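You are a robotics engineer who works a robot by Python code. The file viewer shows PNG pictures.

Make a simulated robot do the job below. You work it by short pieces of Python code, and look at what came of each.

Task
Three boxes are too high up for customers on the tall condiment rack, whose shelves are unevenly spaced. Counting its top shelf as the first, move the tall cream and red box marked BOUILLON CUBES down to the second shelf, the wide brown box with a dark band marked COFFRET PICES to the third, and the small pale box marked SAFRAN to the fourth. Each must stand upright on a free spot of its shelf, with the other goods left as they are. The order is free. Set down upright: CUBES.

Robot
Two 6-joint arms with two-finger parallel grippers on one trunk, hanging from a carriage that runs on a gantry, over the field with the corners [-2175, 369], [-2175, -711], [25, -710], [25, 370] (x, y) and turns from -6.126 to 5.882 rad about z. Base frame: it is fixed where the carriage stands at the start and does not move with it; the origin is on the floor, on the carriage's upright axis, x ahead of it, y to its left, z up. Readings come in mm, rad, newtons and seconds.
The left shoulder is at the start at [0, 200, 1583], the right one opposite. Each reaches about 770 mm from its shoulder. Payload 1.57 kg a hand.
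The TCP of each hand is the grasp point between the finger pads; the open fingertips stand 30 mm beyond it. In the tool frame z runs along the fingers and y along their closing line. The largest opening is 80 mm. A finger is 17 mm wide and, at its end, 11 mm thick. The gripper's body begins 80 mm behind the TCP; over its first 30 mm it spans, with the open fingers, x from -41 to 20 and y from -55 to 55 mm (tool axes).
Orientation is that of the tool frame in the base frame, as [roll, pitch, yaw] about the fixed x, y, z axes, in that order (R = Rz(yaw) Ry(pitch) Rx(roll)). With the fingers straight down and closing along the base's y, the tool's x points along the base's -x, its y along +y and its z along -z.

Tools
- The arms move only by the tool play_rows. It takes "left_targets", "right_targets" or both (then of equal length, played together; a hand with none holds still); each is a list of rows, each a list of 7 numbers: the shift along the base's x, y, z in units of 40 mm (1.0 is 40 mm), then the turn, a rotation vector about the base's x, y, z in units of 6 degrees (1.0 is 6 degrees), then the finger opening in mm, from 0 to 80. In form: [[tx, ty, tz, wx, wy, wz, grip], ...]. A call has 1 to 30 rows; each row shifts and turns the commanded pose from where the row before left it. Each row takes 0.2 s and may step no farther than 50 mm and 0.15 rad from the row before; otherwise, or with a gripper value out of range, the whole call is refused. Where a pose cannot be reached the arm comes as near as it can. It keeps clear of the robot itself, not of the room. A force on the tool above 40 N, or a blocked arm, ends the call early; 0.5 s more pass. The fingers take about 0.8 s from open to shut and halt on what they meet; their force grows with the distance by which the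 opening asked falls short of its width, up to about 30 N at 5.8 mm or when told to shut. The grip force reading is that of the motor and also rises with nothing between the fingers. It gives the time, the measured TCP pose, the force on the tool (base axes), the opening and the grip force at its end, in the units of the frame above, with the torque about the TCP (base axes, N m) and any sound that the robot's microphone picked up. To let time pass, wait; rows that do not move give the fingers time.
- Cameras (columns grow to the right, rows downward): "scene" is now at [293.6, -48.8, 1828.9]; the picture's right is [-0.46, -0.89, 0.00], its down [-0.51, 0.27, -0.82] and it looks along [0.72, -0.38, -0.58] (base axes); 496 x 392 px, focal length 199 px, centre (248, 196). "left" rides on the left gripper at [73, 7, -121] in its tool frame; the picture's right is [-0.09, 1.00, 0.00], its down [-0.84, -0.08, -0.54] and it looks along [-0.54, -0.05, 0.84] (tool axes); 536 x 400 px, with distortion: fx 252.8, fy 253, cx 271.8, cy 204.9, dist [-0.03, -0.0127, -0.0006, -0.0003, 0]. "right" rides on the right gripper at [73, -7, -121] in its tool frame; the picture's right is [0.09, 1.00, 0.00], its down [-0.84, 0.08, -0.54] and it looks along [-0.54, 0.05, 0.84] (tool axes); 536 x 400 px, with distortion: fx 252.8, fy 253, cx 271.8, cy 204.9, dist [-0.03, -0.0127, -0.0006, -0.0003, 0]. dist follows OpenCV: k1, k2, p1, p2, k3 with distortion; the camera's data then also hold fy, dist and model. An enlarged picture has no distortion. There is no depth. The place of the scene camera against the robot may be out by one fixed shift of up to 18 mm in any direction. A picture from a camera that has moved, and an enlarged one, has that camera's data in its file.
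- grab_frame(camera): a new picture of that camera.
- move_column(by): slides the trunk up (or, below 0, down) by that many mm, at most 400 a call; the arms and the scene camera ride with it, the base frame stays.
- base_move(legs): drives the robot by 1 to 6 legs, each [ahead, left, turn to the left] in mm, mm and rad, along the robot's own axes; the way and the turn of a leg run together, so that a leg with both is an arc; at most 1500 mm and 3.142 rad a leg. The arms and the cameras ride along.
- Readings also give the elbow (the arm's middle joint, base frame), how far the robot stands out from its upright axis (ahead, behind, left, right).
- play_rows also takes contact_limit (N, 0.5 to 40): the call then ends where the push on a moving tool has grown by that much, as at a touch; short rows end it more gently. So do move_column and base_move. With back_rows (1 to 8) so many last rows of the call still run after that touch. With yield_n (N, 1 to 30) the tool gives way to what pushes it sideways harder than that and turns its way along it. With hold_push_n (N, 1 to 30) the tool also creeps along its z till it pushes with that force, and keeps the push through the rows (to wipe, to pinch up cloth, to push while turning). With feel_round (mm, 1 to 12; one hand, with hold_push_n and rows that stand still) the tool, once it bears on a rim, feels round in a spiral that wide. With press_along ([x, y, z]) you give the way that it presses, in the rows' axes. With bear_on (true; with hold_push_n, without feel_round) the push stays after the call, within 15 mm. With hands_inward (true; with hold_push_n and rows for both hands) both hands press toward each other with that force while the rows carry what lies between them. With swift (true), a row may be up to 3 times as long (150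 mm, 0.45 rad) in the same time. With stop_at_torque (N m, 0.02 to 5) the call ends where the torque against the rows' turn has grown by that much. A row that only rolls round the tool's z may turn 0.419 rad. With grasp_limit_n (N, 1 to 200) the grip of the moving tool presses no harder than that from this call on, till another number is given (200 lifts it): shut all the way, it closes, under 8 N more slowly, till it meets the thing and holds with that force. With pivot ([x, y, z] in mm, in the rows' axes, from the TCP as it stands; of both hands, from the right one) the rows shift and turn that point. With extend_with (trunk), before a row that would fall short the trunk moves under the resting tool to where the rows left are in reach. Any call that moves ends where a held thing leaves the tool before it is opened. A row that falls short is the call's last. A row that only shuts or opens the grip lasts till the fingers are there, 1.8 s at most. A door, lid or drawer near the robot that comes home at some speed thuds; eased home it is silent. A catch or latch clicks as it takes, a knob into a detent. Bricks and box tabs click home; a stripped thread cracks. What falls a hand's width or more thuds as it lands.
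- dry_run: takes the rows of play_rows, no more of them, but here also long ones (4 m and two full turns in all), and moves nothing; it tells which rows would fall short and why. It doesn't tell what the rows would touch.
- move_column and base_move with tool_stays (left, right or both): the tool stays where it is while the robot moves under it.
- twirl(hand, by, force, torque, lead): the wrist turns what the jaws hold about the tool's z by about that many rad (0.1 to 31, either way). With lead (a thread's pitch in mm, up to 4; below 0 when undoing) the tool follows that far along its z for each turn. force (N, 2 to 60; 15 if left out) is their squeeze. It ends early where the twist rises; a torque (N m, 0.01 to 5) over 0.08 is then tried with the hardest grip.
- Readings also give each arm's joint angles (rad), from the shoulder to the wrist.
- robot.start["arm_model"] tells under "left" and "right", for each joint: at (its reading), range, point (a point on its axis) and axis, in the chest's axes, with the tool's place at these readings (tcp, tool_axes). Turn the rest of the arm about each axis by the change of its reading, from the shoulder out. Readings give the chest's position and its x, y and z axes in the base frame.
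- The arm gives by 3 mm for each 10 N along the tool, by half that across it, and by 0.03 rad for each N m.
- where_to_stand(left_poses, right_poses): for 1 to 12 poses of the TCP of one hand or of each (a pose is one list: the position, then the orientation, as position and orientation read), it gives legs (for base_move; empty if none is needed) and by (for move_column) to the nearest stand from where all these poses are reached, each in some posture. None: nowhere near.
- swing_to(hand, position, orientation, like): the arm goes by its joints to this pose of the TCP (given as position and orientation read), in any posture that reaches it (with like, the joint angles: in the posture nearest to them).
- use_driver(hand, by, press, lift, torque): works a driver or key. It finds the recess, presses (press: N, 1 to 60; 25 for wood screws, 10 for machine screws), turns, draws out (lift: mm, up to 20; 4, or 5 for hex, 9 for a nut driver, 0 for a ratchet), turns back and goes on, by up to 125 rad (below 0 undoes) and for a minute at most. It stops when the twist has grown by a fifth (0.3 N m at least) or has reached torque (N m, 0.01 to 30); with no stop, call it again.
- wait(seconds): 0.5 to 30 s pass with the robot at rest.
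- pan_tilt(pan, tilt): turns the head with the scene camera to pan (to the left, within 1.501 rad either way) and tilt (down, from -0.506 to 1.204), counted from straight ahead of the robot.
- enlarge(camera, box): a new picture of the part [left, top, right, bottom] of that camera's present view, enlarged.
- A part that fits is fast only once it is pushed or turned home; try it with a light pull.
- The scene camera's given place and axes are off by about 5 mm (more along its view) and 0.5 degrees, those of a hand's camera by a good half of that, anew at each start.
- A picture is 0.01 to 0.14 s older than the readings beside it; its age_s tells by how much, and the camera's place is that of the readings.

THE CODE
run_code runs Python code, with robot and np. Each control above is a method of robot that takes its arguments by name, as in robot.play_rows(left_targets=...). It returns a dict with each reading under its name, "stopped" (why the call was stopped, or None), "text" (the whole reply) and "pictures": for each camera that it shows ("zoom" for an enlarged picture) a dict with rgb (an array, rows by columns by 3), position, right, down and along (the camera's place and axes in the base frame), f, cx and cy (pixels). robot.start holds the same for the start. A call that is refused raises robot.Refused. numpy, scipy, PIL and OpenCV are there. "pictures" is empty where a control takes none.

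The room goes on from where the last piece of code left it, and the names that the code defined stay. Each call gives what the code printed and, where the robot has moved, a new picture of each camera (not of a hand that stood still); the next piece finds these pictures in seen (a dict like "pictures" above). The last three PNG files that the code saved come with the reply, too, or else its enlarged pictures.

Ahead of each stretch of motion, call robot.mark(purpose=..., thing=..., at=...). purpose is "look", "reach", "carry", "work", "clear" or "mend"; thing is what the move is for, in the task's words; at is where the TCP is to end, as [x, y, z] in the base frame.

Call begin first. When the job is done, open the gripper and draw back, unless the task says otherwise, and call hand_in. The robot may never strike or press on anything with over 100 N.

Request:
begin()

```text
The code runs in /workdir/runs/start0.
t: 0.0
left_position: [229.7, 199.8, 1000.2]
left_orientation: [3.141, 0.502, 3.141]
left_wrist_force: [-0.3, 0.9, -0.1]
left_wrist_torque: [-0.01, 0.01, 0.02]
left_opening: 79.8
left_gripper_force: 0.2
left_joint angles: [0.0, -0.429, 0.0, 1.724, 0.0, -0.794, 0.0]
left_elbow: [-94.0, 199.3, 1292.3]
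right_position: [327.4, -442.6, 1000.1]
right_orientation: [-3.141, 0.0, -3.14]
right_wrist_force: [1.1, -0.2, 0.4]
right_wrist_torque: [-0.04, -0.01, 0.02]
right_opening: 80.1
right_gripper_force: 0.1
right_joint angles: [0.637, 0.764, 0.0, 0.195, 0.0, -0.96, -0.637]
right_elbow: [191.4, -338.5, 1386.5]
trunk travel left (down, up): [-582.0, 54.0]
robot x, y, heading: [-0.7, -0.9, 0.001]
stands out: [378.0, 151.0, 263.0, 497.0]
chest position: [0.0, -0.1, 1582.9]
chest axes: [[1.0, 0.0, 0.0], [0.0, 1.0, 0.0], [0.0, 0.0, 1.0]]
head pan, tilt: [-0.48, 0.616]
at 0 s; pictures: scene, right, left
```

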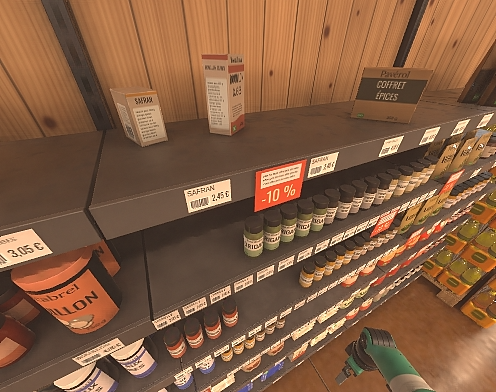

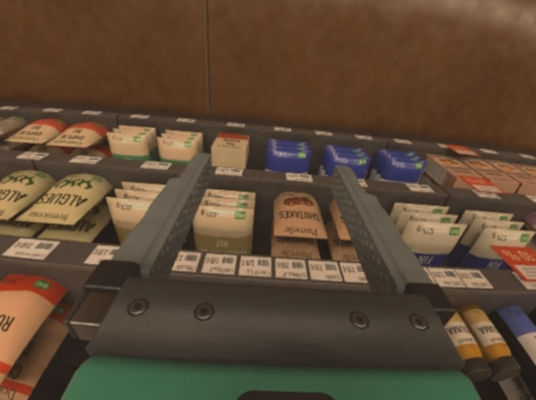

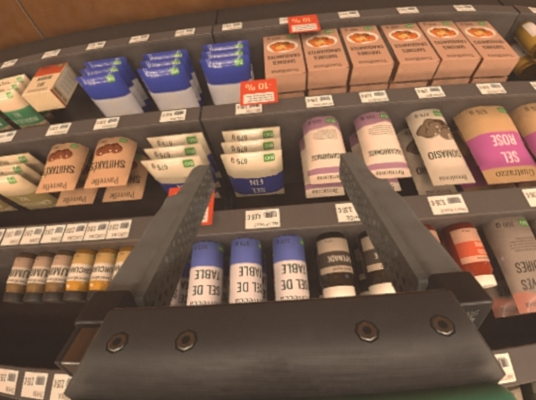

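```python
import json
s=robot.start
for k,v in s.items():
    if k not in('pictures','text'): print(k, v)
for k,p in s['pictures'].items():
    print(k,{a:(b if a!='rgb' else b.shape) for a,b in p.items()})
r=robot.enlarge(camera='scene',box=[90,30,270,172])
print(r['text']); print({a:(b if a!='rgb' else b.shape) for a,b in r['pictures']['zoom'].items()})
r2=robot.enlarge(camera='scene',box=[330,40,470,150])
r3=robot.enlarge(camera='scene',box=[120,160,400,380])
```

```text
stopped None
t 0.0
left_position [229.7, 199.8, 1000.2]
left_orientation [3.141, 0.502, 3.141]
left_wrist_force [-0.3, 0.9, -0.1]
left_wrist_torque [-0.01, 0.01, 0.02]
left_opening 79.8
left_gripper_force 0.2
left_joint angles [0.0, -0.429, 0.0, 1.724, 0.0, -0.794, 0.0]
left_elbow [-94.0, 199.3, 1292.3]
right_position [327.4, -442.6, 1000.1]
right_orientation [-3.141, 0.0, -3.14]
right_wrist_force [1.1, -0.2, 0.4]
right_wrist_torque [-0.04, -0.01, 0.02]
right_opening 80.1
right_gripper_force 0.1
right_joint angles [0.637, 0.764, 0.0, 0.195, 0.0, -0.96, -0.637]
right_elbow [191.4, -338.5, 1386.5]
trunk travel left (down, up) [-582.0, 54.0]
robot x, y, heading [-0.7, -0.9, 0.001]
stands out [378.0, 151.0, 263.0, 497.0]
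chest position [0.0, -0.1, 1582.9]
chest axes [[1.0, 0.0, 0.0], [0.0, 1.0, 0.0], [0.0, 0.0, 1.0]]
head pan, tilt [-0.48, 0.616]
arm_model {'left': {'at': [-0.00035, -0.43022, 0.0, 1.72508, 0.00017, -0.79447, -0.00035], 'range': [[-1.8675, 1.8675], [-1.15192, 2.16421], [0.0, 0.0], [0.03491, 2.56563], [-2.86234, 2.86234], [-0.95993, 2.00713], [-3.00197, 3.00197]], 'point': [[0.0, 199.6, 95.2], [0.0, 199.6, 0.0], [-37.9, 199.6, -82.6], [-95.9, 199.6, -289.2], [-32.7, 199.6, -341.9], [121.2, 199.5, -385.4], [154.8, 199.5, -446.8]], 'axis': [[0.0, 0.0, 1.0], [-0.0004, -1.0, 0.0], [0.0, 0.0, 0.0], [-0.0004, -1.0, 0.0], [-0.9622, 0.0003, 0.2724], [-0.0003, -1.0, 0.0002], [-0.4798, 0.0003, 0.8774]], 'slides': [False, False, False, False, False, False, False], 'tcp': [229.1, 199.4, -582.8], 'tool_axes': [[-0.8774, 0.0005, -0.4798], [0.0006, 1.0, -0.0001], [0.4798, -0.0003, -0.8774]]}, 'right': {'at': [0.6367, 0.76463, 0.0, 0.19548, 0.00017, -0.95993, -0.6367], 'range': [[-1.8675, 1.8675], [-1.15192, 2.16421], [0.0, 0.0], [0.03491, 2.56563], [-2.86234, 2.86234], [-0.95993, 2.00713], [-3.00197, 3.00197]], 'point': [[0.0, -199.6, 95.2], [0.0, -199.6, 0.0], [50.6, -237.0, -65.6], [188.0, -338.6, -195.4], [222.1, -363.8, -266.0], [327.4, -441.7, -357.7], [327.5, -441.7, -427.7]], 'axis': [[0.0, 0.0, -1.0], [-0.5945, -0.8041, 0.0], [0.0, 0.0, 0.0], [-0.5945, -0.8041, 0.0], [0.6587, -0.487, -0.5735], [-0.5945, -0.8041, -0.0001], [0.0001, 0.0, -1.0]], 'slides': [False, False, False, False, False, False, False], 'tcp': [327.5, -441.6, -582.7], 'tool_axes': [[-1.0, 0.0, -0.0001], [0.0, 1.0, 0.0], [0.0001, 0.0, -1.0]]}}
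scene {'position': array([ 293.6,  -48.8, 1828.9]), 'right': array([-0.462 , -0.8869,  0.    ]), 'down': array([-0.512 ,  0.2668, -0.8165]), 'along': array([ 0.7241, -0.3773, -0.5773]), 'f': 198.9, 'cx': 248.0, 'cy': 196.0, 'age_s': 0.039, 'rgb': (392, 496, 3)}
right {'position': array([ 254.4, -448.5, 1121.5]), 'right': array([-9.090e-02,  9.958e-01,  5.000e-04]), 'down': array([0.8366, 0.0761, 0.5425]), 'along': array([ 0.5402,  0.0498, -0.84  ]), 'f': 252.8, 'cx': 271.8, 'cy': 204.9, 'fy': 253.0, 'dist': array([-0.03  , -0.0127, -0.0006, -0.0003,  0.    ]), 'model': 'radial', 'age_s': 0.037, 'rgb': (400, 536, 3)}
left {'position': array([ 106.4,  205.3, 1072.3]), 'right': array([0.0809, 0.9958, 0.0434]), 'down': array([ 0.4735, -0.0767,  0.8775]), 'along': array([ 0.877 , -0.0505, -0.4777]), 'f': 252.8, 'cx': 271.8, 'cy': 204.9, 'fy': 253.0, 'dist': array([-0.03  , -0.0127, -0.0006, -0.0003,  0.    ]), 'model': 'radial', 'age_s': 0.041, 'rgb': (400, 536, 3)}
2.76 times; it has an f, cx and cy of its own
{'position': array([ 293.6,  -48.8, 1828.9]), 'right': array([-0.462 , -0.8869,  0.    ]), 'down': array([-0.512 ,  0.2668, -0.8165]), 'along': array([ 0.7241, -0.3773, -0.5773]), 'f': 548.1, 'cx': 435.4, 'cy': 457.8, 'age_s': 0.039, 'rgb': (392, 496, 3)}
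at 0 s; pictures: 002_zoom.png, 003_zoom.png, 004_zoom.png
```

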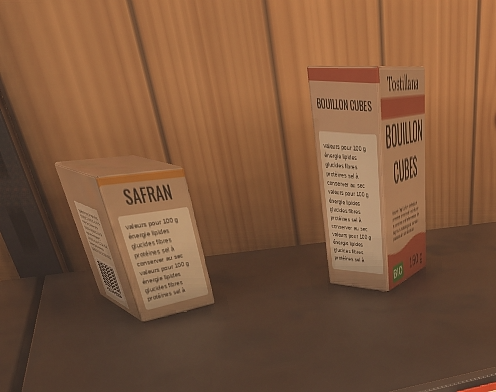

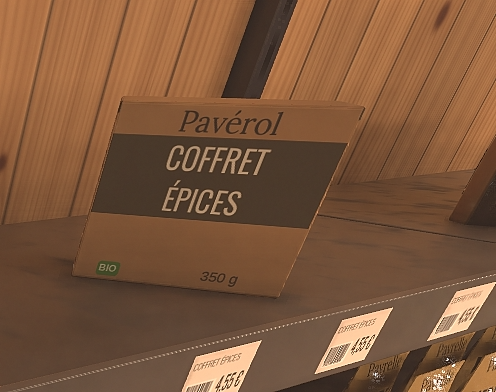

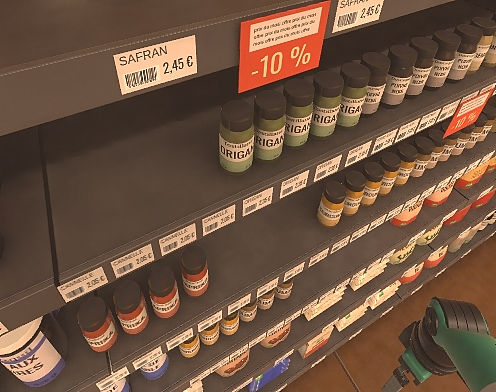

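```python
from PIL import Image
import cv2
from scipy.spatial.transform import Rotation as Rot
np.set_printoptions(precision=3,suppress=True)
def ray(p,u,v):
    if 'dist' in p and p.get('dist') is not None:
        K=np.array([[p['f'],0,p['cx']],[0,p.get('fy',p['f']),p['cy']],[0,0,1.]])
        x,y=cv2.undistortPoints(np.array([[[u,v]]],float),K,np.array(p['dist']))[0,0]
    else:
        x=(u-p['cx'])/p['f'];y=(v-p['cy'])/p['f']
    d=np.array(p['along'])+x*np.array(p['right'])+y*np.array(p['down'])
    return np.array(p['position'],float),d/np.linalg.norm(d)
def proj(p,P):
    q=np.array(P,float)-np.array(p['position'])
    c=np.array([q@np.array(p['right']),q@np.array(p['down']),q@np.array(p['along'])])
    x,y=c[0]/c[2],c[1]/c[2]
    if 'dist' in p and p.get('dist') is not None:
        k1,k2,p1,p2,k3=p['dist'];r2=x*x+y*y;k=1+k1*r2+k2*r2*r2
        x,y=x*k+2*p1*x*y+p2*(r2+2*x*x),y*k+p1*(r2+2*y*y)+2*p2*x*y
    return np.array([p['cx']+p['f']*x,p['cy']+p.get('fy',p['f'])*y])
def hit(p,u,v,ax,val):
    o,d=ray(p,u,v);return o+d*(val-o[ax])/d[ax]
def tri(*obs):
    A=np.zeros((3,3));b=np.zeros(3);rs=[]
    for p,u,v in obs:
        o,d=ray(p,u,v);M=np.eye(3)-np.outer(d,d);A+=M;b+=M@o;rs.append((o,M))
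    X=np.linalg.solve(A,b)
    return X,[round(float(np.linalg.norm(M@(X-o))),1) for o,M in rs]
def show(p,name,sc=2,box=None):
    im=Image.fromarray(np.asarray(p['rgb']).astype('uint8'))
    if box: im=im.crop(box)
    im=im.resize((int(im.width*sc),int(im.height*sc)),Image.BICUBIC);im.save(name)
S0=robot.start['pictures']
Z={}
Z['a']=r['pictures']['zoom'];Z['b']=r2['pictures']['zoom'];Z['c']=r3['pictures']['zoom']
show(S0['scene'],'s.png',2.5);show(S0['left'],'l.png',2);show(S0['right'],'r.png',2)
```

```text
at 0 s; pictures: s.png, l.png, r.png
```

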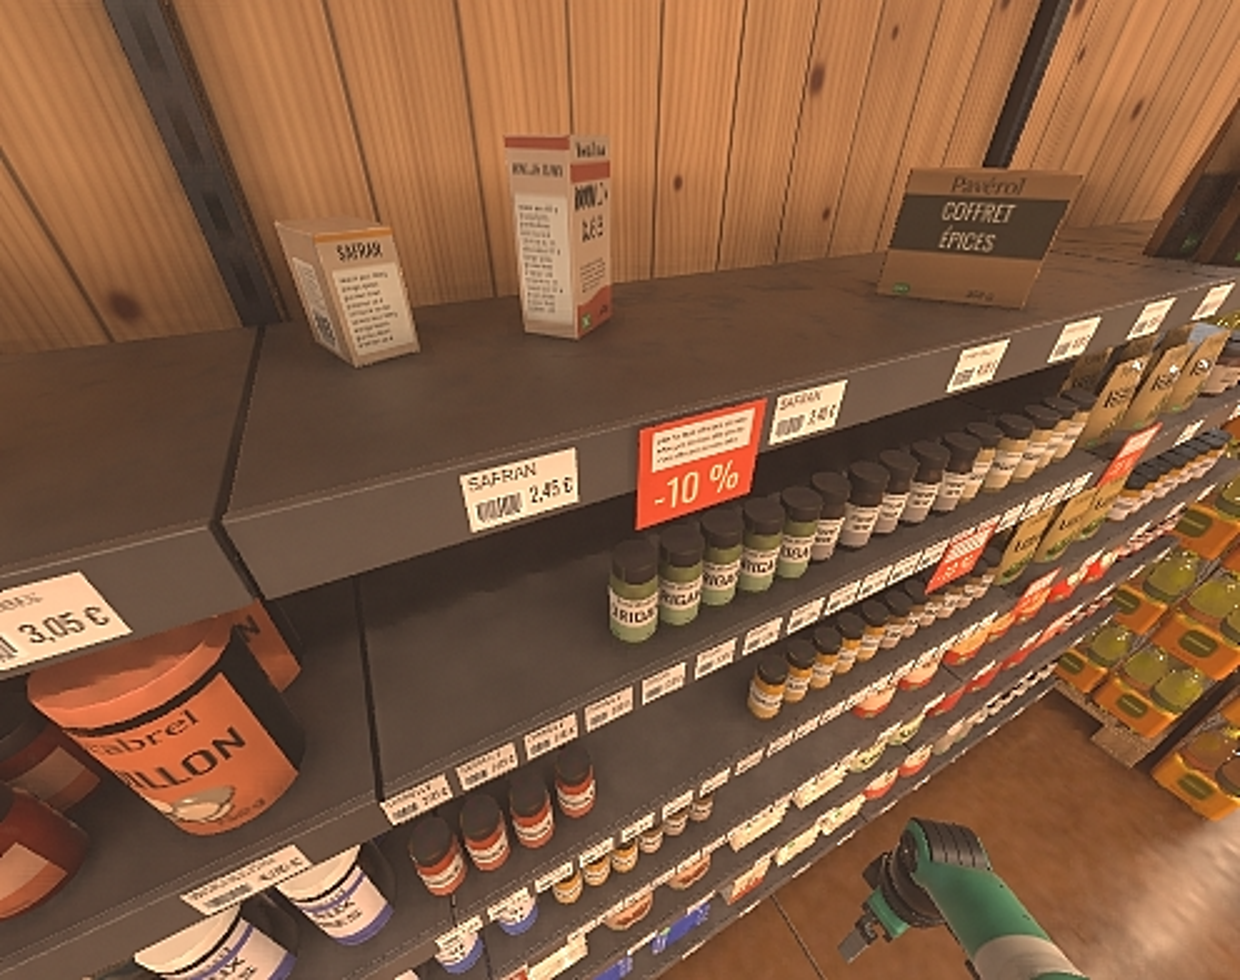

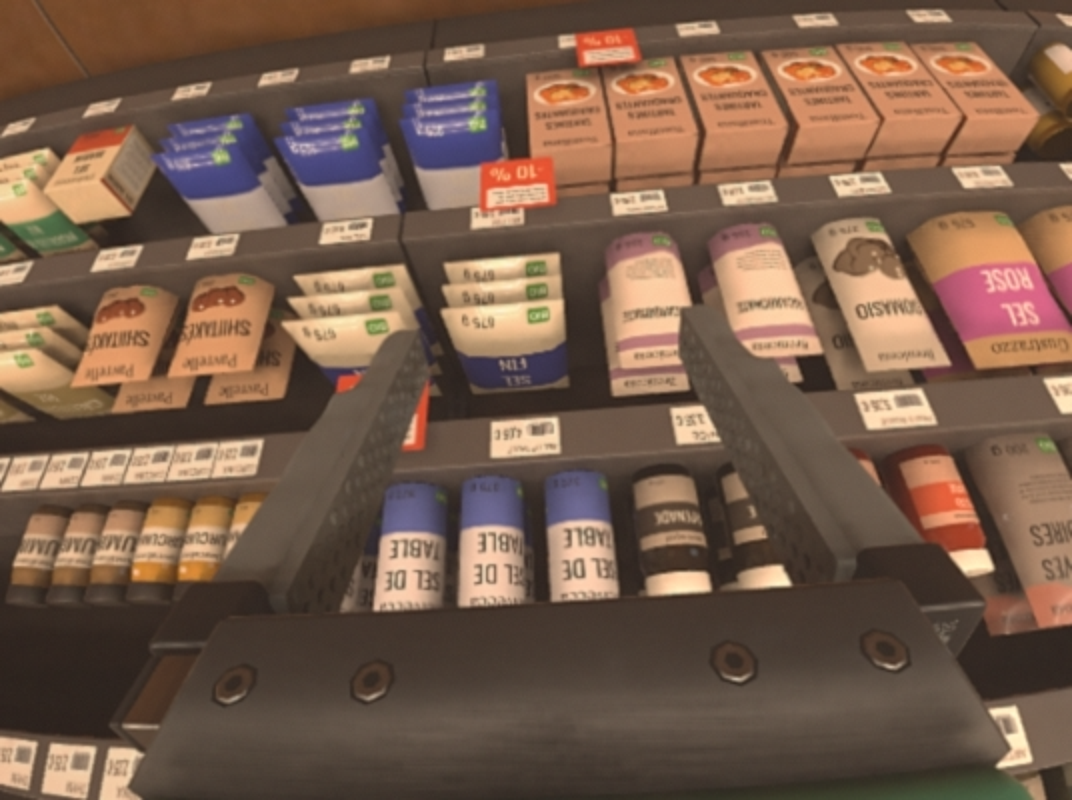

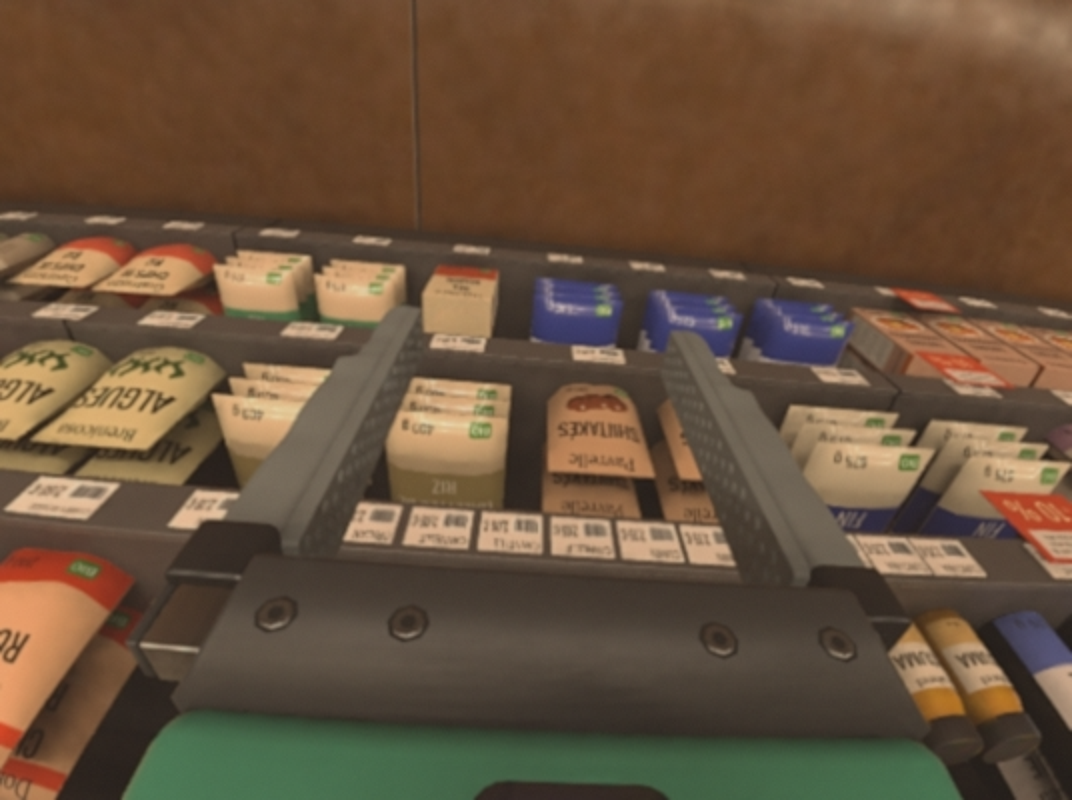

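```python
Z['d']=robot.enlarge(camera='scene',box=[130,290,260,392])['pictures']['zoom']
Z['e']=robot.enlarge(camera='scene',box=[220,270,370,392])['pictures']['zoom']
Z['f']=robot.enlarge(camera='left',box=[0,130,268,330])['pictures']['zoom']
show(Z['d'],'d.png',2);show(Z['e'],'e.png',2);show(Z['f'],'f.png',2)
```

```text
at 0 s; pictures: d.png, e.png, f.png
```

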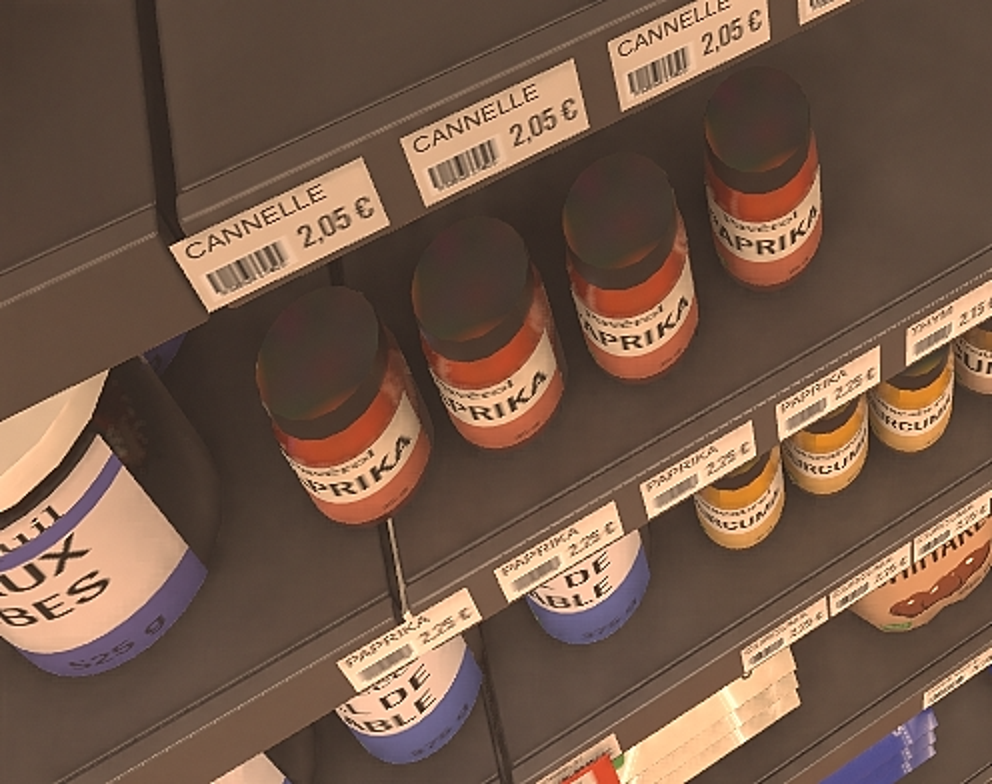

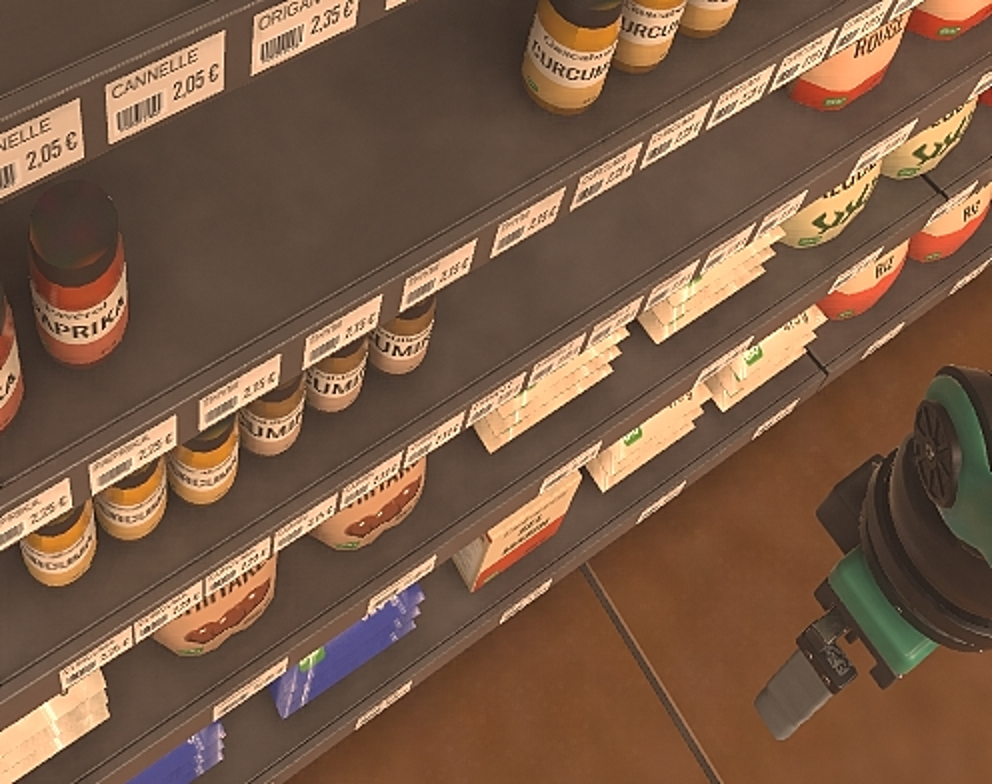

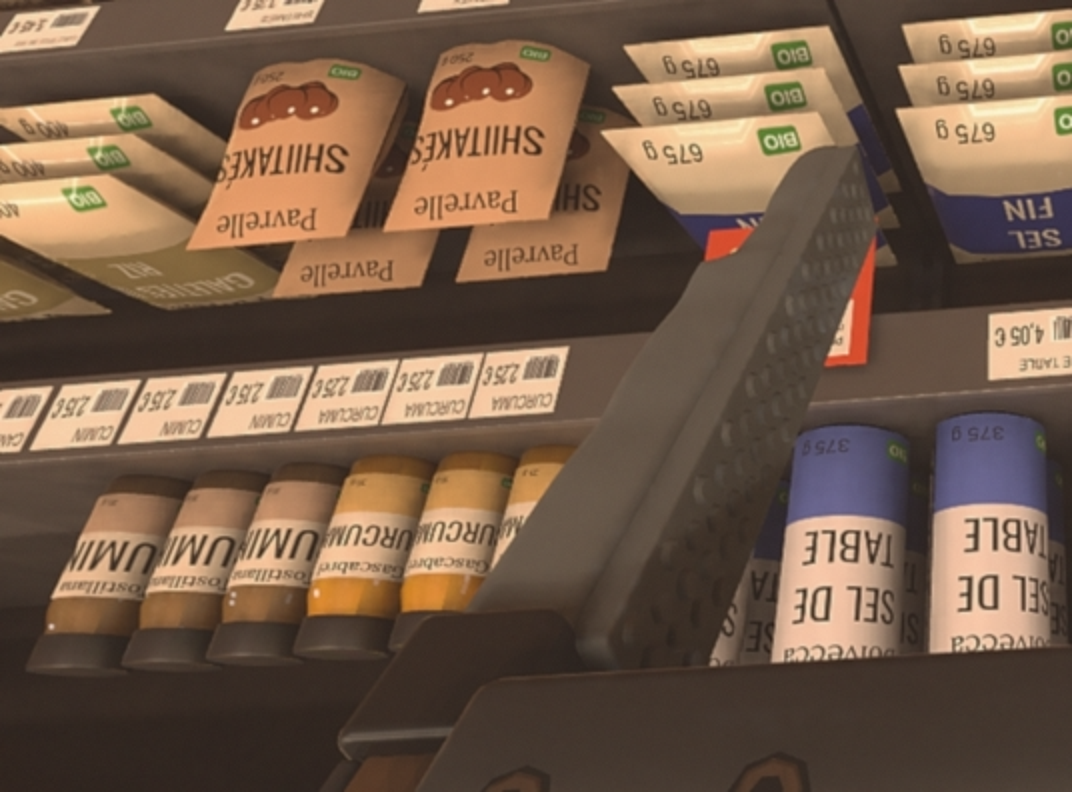

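```python
print(tri((Z['f'],555/2,411/2),(Z['d'],742/2,650/2)))
print(tri((Z['f'],569/2,346/2),(Z['d'],743/2,676/2)))
# left vs right cams: seam on shelf 5
print(tri((S0['left'],403/2,238/2),(S0['right'],897/2,402/2)))
print(tri((S0['left'],263/2,438/2),(S0['right'],968/2,545/2)))
```

```text
(array([515.707, -82.641, 894.533]), [1.9, 1.9])
(array([514.176, -81.362, 860.06 ]), [2.9, 2.9])
(array([536.516,  20.711, 591.534]), [6.3, 6.3])
(array([519.634, -89.157, 855.971]), [1.3, 1.3])
at 0 s; pictures: none, as the robot has not moved
```

```python
sc=S0['scene']
for n,(u,v) in dict(s1_top_l=(222,521),s1_bot_l=(263,599),s1_top_r=(1100,305),s2_top_l=(380,800),s2_top_r=(1095,462),s3=(452,947)).items():
    print(n,hit(sc,u/2.5,v/2.5,0,515))
print('d',hit(Z['d'],180/2,195/2,0,515),hit(Z['d'],182/2,228/2,0,515),hit(Z['d'],170/2,246/2,0,515),hit(Z['d'],210/2,312/2,0,515))
print('d3',hit(Z['d'],407/2,585/2,0,515),hit(Z['d'],410/2,612/2,0,515),hit(Z['d'],495/2,572/2,0,515),hit(Z['d'],507/2,605/2,0,515))
```

```text
s1_top_l [ 515.      24.004 1697.931]
s1_bot_l [ 515.      25.801 1651.443]
s1_top_r [ 515.    -678.44  1699.672]
s2_top_l [ 515.     27.75 1445.85]
s2_top_r [ 515.    -929.515 1451.385]
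s3 [ 515.      41.758 1111.298]
d [ 515.      21.7   1459.063] [ 515.      24.661 1445.845] [ 515.      28.56  1440.919] [ 515.      28.659 1404.885]
d3 [ 515.      21.601 1182.893] [ 515.      24.806 1160.195] [ 515.      -3.281 1151.717] [ 515.      -2.268 1116.836]
at 0 s; pictures: none, as the robot has not moved
```

```python
for z in (1690,1698):
    print(z)
    for n,(p,u,v) in dict(sL=('a',99,291),sF=('a',141,321),sR=('a',215,303),bL=('a',330,284),bF=('a',388,291),bR=('a',426,266),cL=('b',72,275),cR=('b',279,297),back=('a',45,277)).items():
        print(n,hit(Z[p],u,v,2,z))
Z['g']=robot.enlarge(camera='scene',box=[60,170,145,255])['pictures']['zoom']
Z['h']=robot.enlarge(camera='scene',box=[120,290,205,355])['pictures']['zoom']
show(Z['g'],'g.png',2);show(Z['h'],'h.png',2)
```

```text
1690
sL [ 785.073  -12.536 1690.   ]
sF [ 702.681  -36.718 1690.   ]
sR [ 716.067  -87.268 1690.   ]
bL [ 719.078 -175.903 1690.   ]
bF [ 682.171 -210.078 1690.   ]
bR [ 727.668 -265.766 1690.   ]
cL [ 669.986 -561.793 1690.   ]
cR [ 560.376 -640.264 1690.   ]
back [ 844.784   26.256 1690.   ]
1698
sL [ 756.767  -14.625 1698.   ]
sF [ 679.12   -37.414 1698.   ]
sR [ 691.735  -85.052 1698.   ]
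bL [ 694.572 -168.582 1698.   ]
bF [ 659.791 -200.789 1698.   ]
bR [ 702.668 -253.27  1698.   ]
cL [ 648.308 -532.247 1698.   ]
cR [ 545.011 -606.198 1698.   ]
back [ 813.039   21.933 1698.   ]
at 0 s; pictures: g.png, h.png
```

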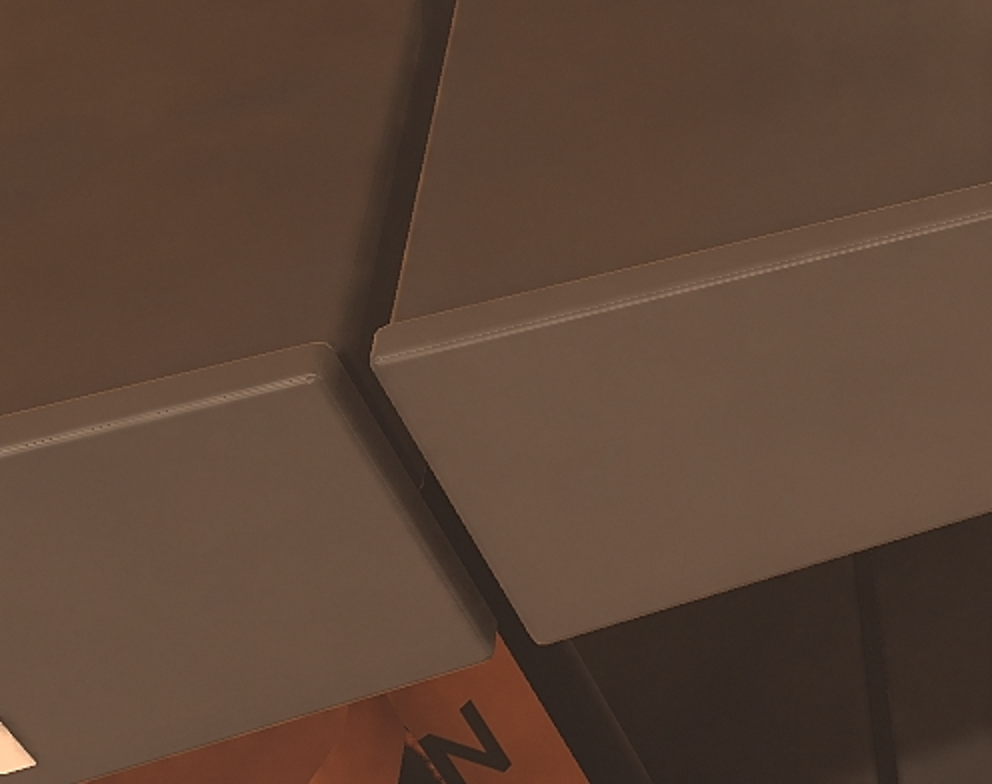

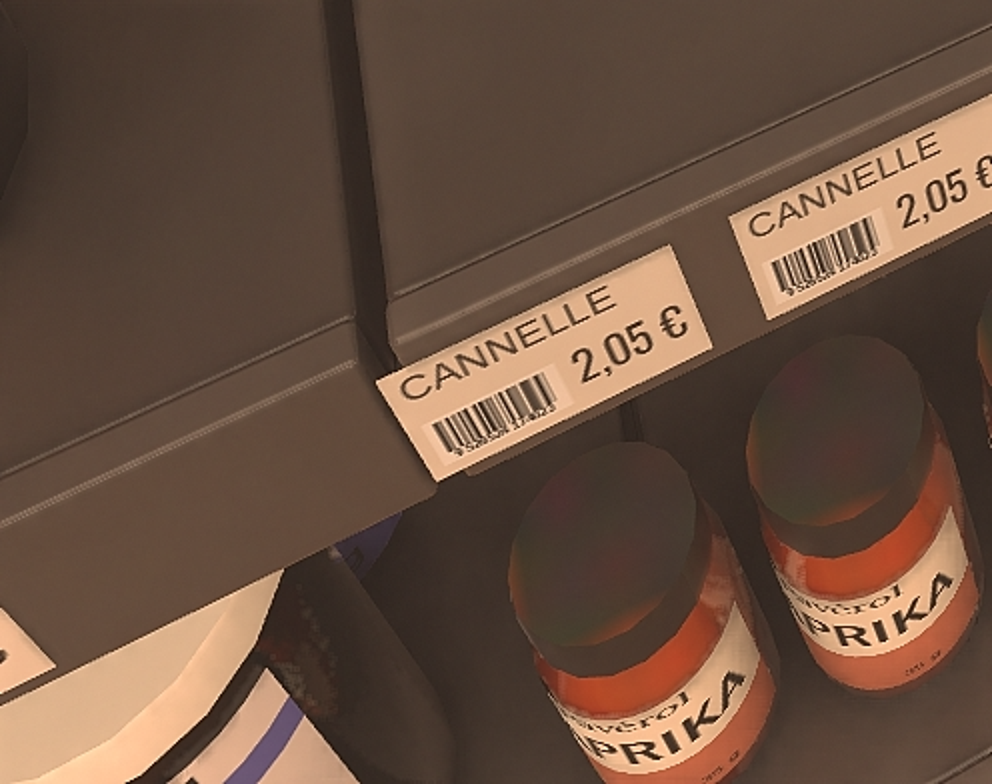

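```python
def zoom(cam,box):
    return robot.enlarge(camera=cam,box=[int(round(b)) for b in box])['pictures']['zoom']
Z['s0']=zoom('scene',[95,80,185,151]);Z['b0']=zoom('scene',[165,47,285,142]);Z['c0']=zoom('scene',[345,58,440,133])
show(Z['s0'],'s0.png',2);show(Z['b0'],'b0.png',2);show(Z['c0'],'c0.png',2)
```

```text
at 0 s; pictures: s0.png, b0.png, c0.png
```

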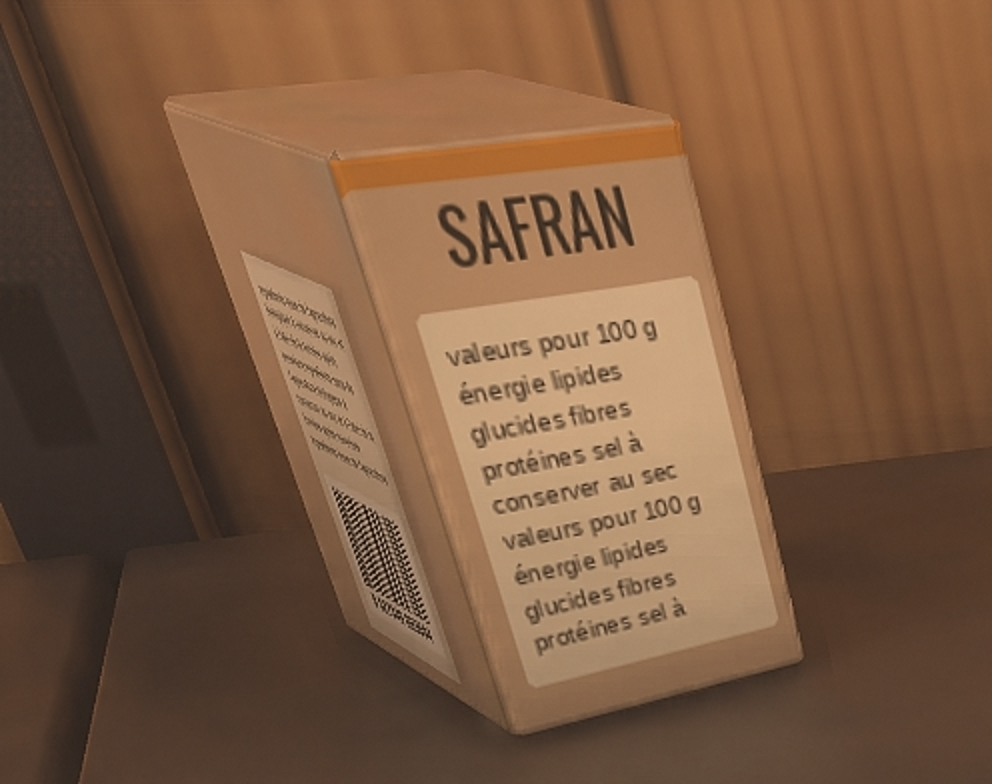

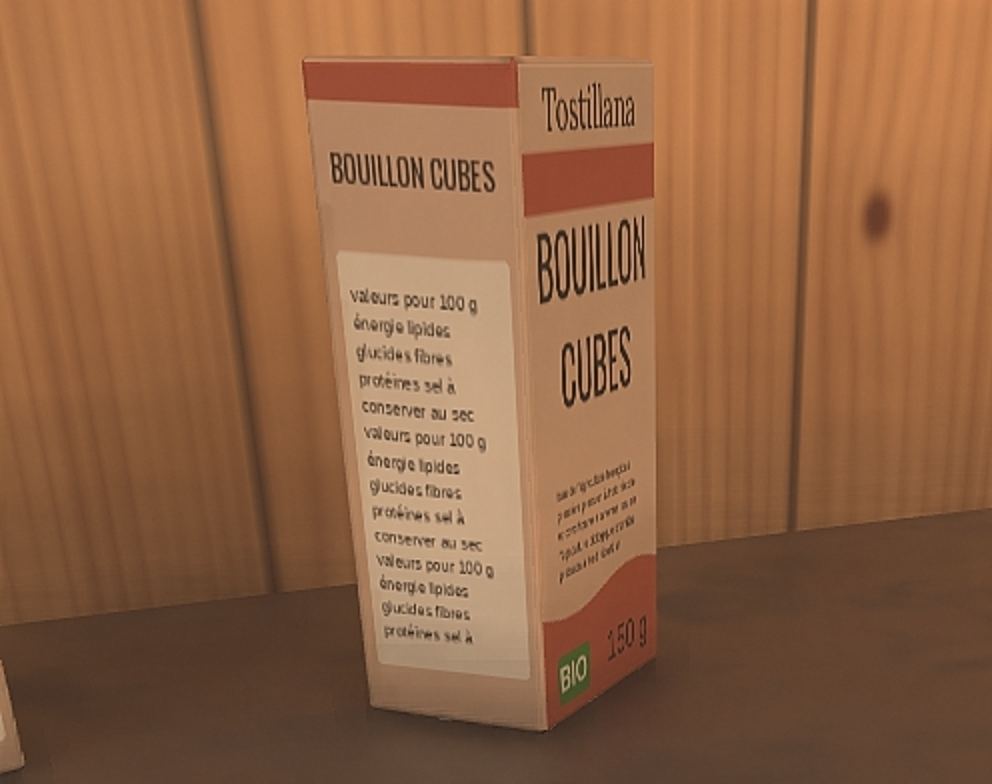

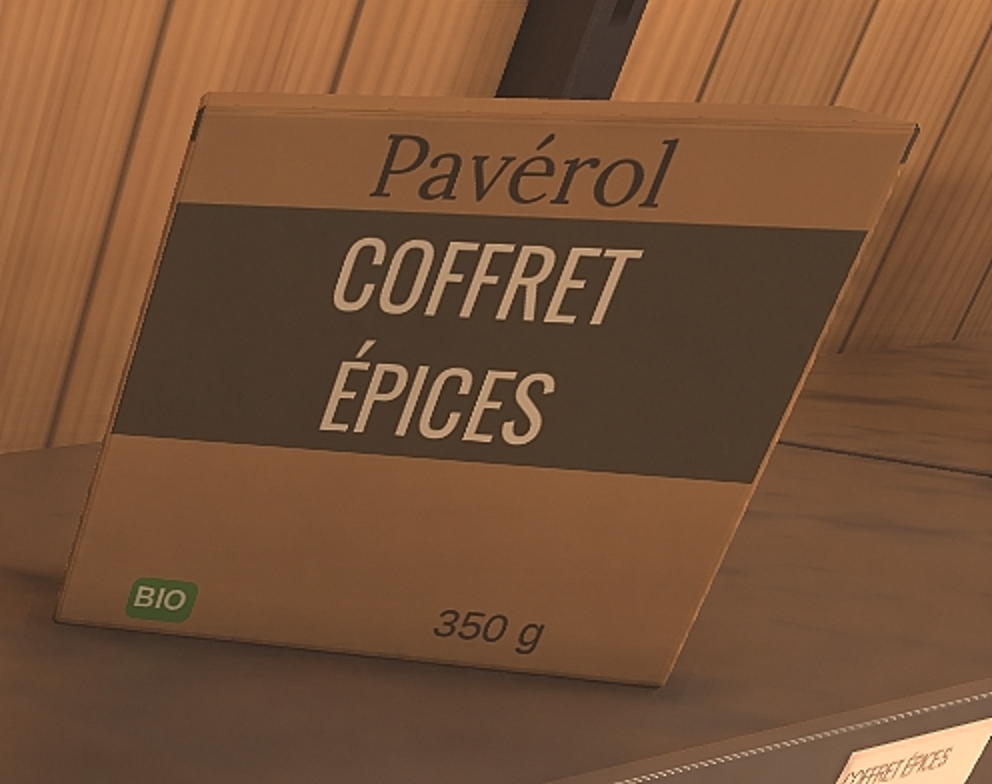

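```python
Z['hand']=zoom('scene',[325,318,419,392]);Z['f2']=zoom('scene',[140,200,290,319]);Z['f4']=zoom('scene',[270,250,380,337])
show(Z['hand'],'hand.png',2);show(Z['f2'],'f2.png',2);show(Z['f4'],'f4.png',2)
for P in ([327.4,-442.6,1000],[327.4,-442.6+45,970],[327.4,-442.6-45,970],[254.4,-448.5,1121.5],[327.4,-442.6,1225]):
    print(P,2*proj(Z['hand'],P))
```

```text
[327.4, -442.6, 1000] [262.31  501.798]
[327.4, -397.6, 970] [133.235 618.4  ]
[327.4, -487.6, 970] [330.709 450.703]
[254.4, -448.5, 1121.5] [660.959 657.474]
[327.4, -442.6, 1225] [529.947 207.301]
at 0 s; pictures: hand.png, f2.png, f4.png
```

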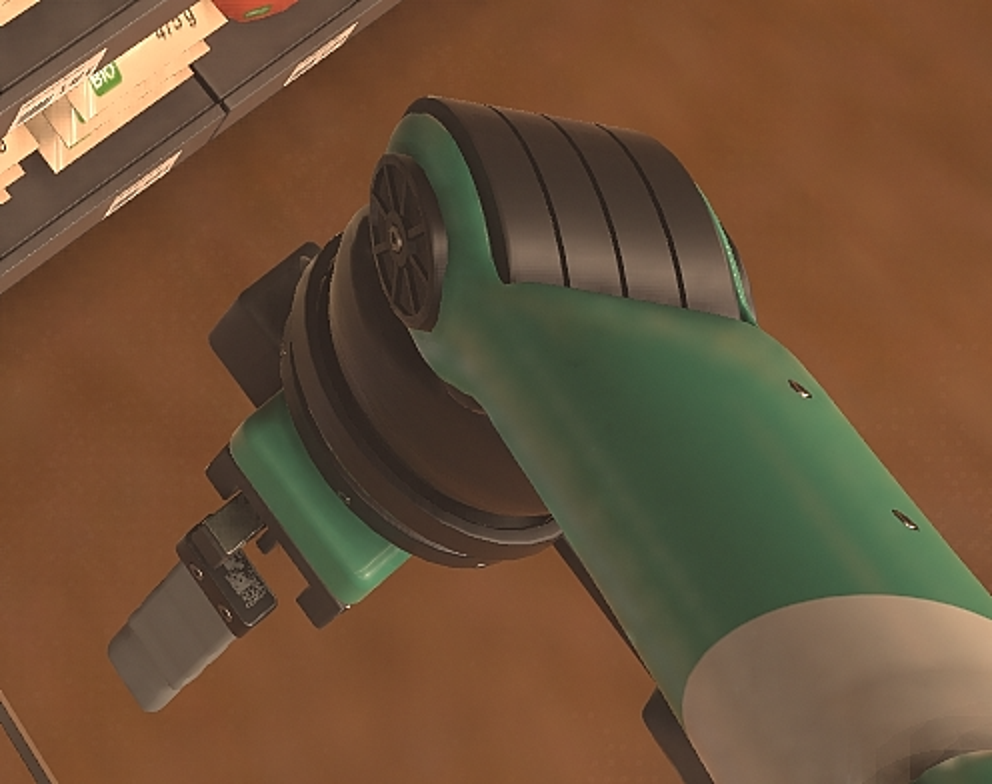

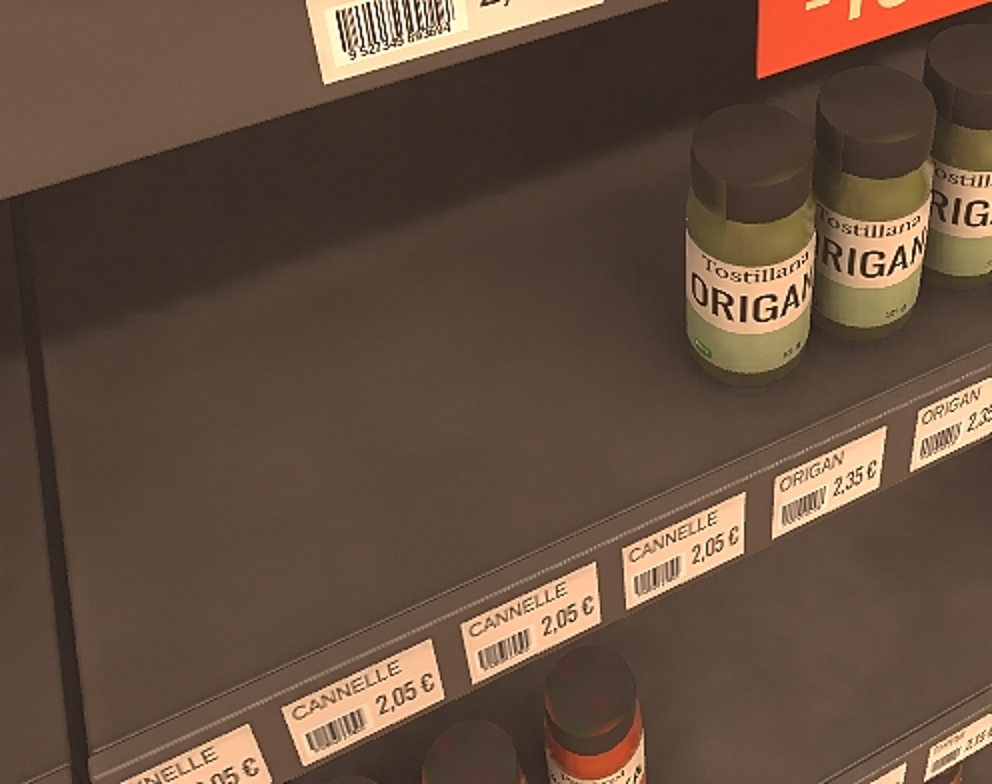

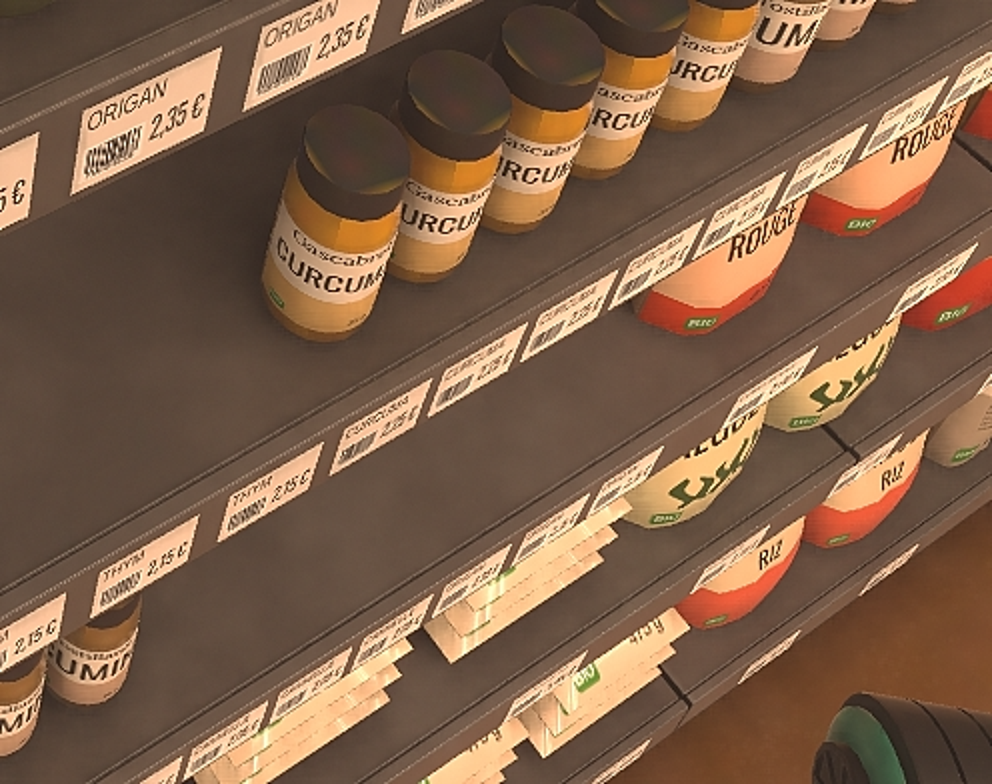

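```python
print('origan',hit(Z['f2'],745/2,385/2,2,1445),'tag',hit(Z['f2'],757/2,78/2,0,513),hit(sc,752/2.5,490/2.5,0,513))
print('s3 paprika',hit(Z['e'],88/2,366/2,2,1160),'curcuma',hit(Z['f4'],310/2,340/2,2,1160))
print('s4 cumin',hit(Z['f4'],90/2,706/2,2,893),'rouge',hit(Z['f4'],636/2,312/2,2,893))
from scipy.optimize import least_squares
def corners(c,yaw,L,W,H,z0):
    a=np.array([np.cos(yaw),np.sin(yaw),0]);b=np.array([-np.sin(yaw),np.cos(yaw),0])
    out={}
    for n1,i in (('n',-1),('f',1)):
        for n2,j in (('l',1),('r',-1)):
            for n3,k in (('b',0),('t',1)):
                out[n1+n2+n3]=np.array([c[0],c[1],z0])+a*i*L/2+b*j*W/2+np.array([0,0,H*k])
    return out
OBS={'s':[('s0',dict(nlb=(513,736),nrb=(803,661),flb=(347,622),nlt=(331,153),nrt=(681,116),flt=(163,97),frt=(482,68)))],
'b':[('b0',dict(nlb=(371,708),nrb=(547,731),frb=(657,667),nlt=(303,58),nrt=(516,57),frt=(654,60)))],
'c':[('c0',dict(flb=(54,621),nlb=(665,688),flt=(198,107),nlt=(921,123),frt=(205,92),nrt=(838,105)))]}
init={'s':[725,-50,.28,80,50,100],'b':[700,-210,-.85,68,47,135],'c':[615,-590,.63,127,55,115]}
for k in 'sbc':
    def f(x):
        C=corners(x[:2],*x[2:],1698)
        return np.concatenate([2*proj(Z[p],C[n])-uv for p,d in OBS[k] for n,uv in d.items()])
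    r=least_squares(f,init[k]);print(k,r.x,np.degrees(r.x[2]),np.abs(r.fun).max())
AM=robot.start['arm_model']
def fk(hand,q,full=False):
    m=AM[hand];R=np.eye(3);t=np.zeros(3);pts=[]
    for i in range(7):
        p=np.array(m['point'][i]);pts.append(R@p+t)
        a=np.array(m['axis'][i])
        if np.linalg.norm(a)<.5: continue
        Ri=Rot.from_rotvec(a/np.linalg.norm(a)*(q[i]-m['at'][i])).as_matrix()
        t=R@(p-Ri@p)+t;R=R@Ri
    P=R@np.array(m['tcp'])+t;T=R@np.array(m['tool_axes']).T
    return (P,T,pts) if full else (P,T)
print(fk('left',robot.start['left_joint angles']),Rot.from_euler('xyz',robot.start['left_orientation']).as_matrix())
```

```text
origan [ 547.902 -193.827 1445.   ] tag [ 513.    -175.444 1617.904] [ 513.    -272.314 1618.312]
s3 paprika [ 548.763 -125.644 1160.   ] curcuma [ 544.018 -403.308 1160.   ]
s4 cumin [ 551.887 -334.595  893.   ] rouge [ 573.113 -716.101  893.   ]
s [721.034 -50.489   0.297  77.099  49.154  83.414] 17.02480667817449 3.668609102472601
b [ 695.173 -209.419   -0.918   60.801   50.328  132.666] -52.59449559638769 2.8140705137734585
c [ 618.722 -598.817    0.627  127.095   79.167  106.981] 35.93832129587519 1.3604815205239902
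(array([ 229.587,  199.507, -582.821]), array([[-0.877, -0.   ,  0.48 ],
       [-0.   ,  1.   , -0.   ],
       [-0.48 , -0.   , -0.877]])) [[-0.877  0.     0.481]
 [ 0.001  1.     0.   ]
 [-0.481  0.001 -0.877]]
at 0 s; pictures: none, as the robot has not moved
```

```python
from PIL import ImageDraw
p=dict(Z['hand']); 
# shift camera so that the fingertip matches
o=np.array(p['position']); Pt=np.array([327.4,-397.6,970])
o1,d1=ray(p,130/2,681/2); q=o1+d1*((Pt-o1)@d1); print('needed shift',Pt-q)
p['position']=o+(Pt-q)
im=Image.open('hand.png').convert('RGB');dr=ImageDraw.Draw(im)
def poly(pts,col,p=p,dr=dr,s=2):
    dr.line([tuple(s*proj(p,P)) for P in pts],fill=col,width=1)
th=np.linspace(0,2*np.pi,60)
for zb,rad,col in ((125,55,'red'),(140,55,'yellow'),(155,45,'cyan')):
    poly([[327.4+rad*np.cos(t),-442.6+rad*np.sin(t),1000+zb] for t in th],col)
for zb in (80,110):
    poly([[327.4+a,-442.6+b,1000+zb] for a,b in ((41,55),(41,-55),(-20,-55),(-20,55),(41,55))],'white')
poly([[327.4,-442.6,z] for z in (970,1225)],'magenta')
ax=np.array([-0.5945,-0.8041,0]);poly([np.array([327.4,-442.6,1225])+ax*t for t in (-45,45)],'magenta')
c=2*proj(p,[254.4,-448.5,1121.5]);dr.ellipse([c[0]-5,c[1]-5,c[0]+5,c[1]+5],outline='red')
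im.save('ov.png')
```

```text
needed shift [  9.812 -10.529   4.398]
at 0 s; pictures: ov.png
```

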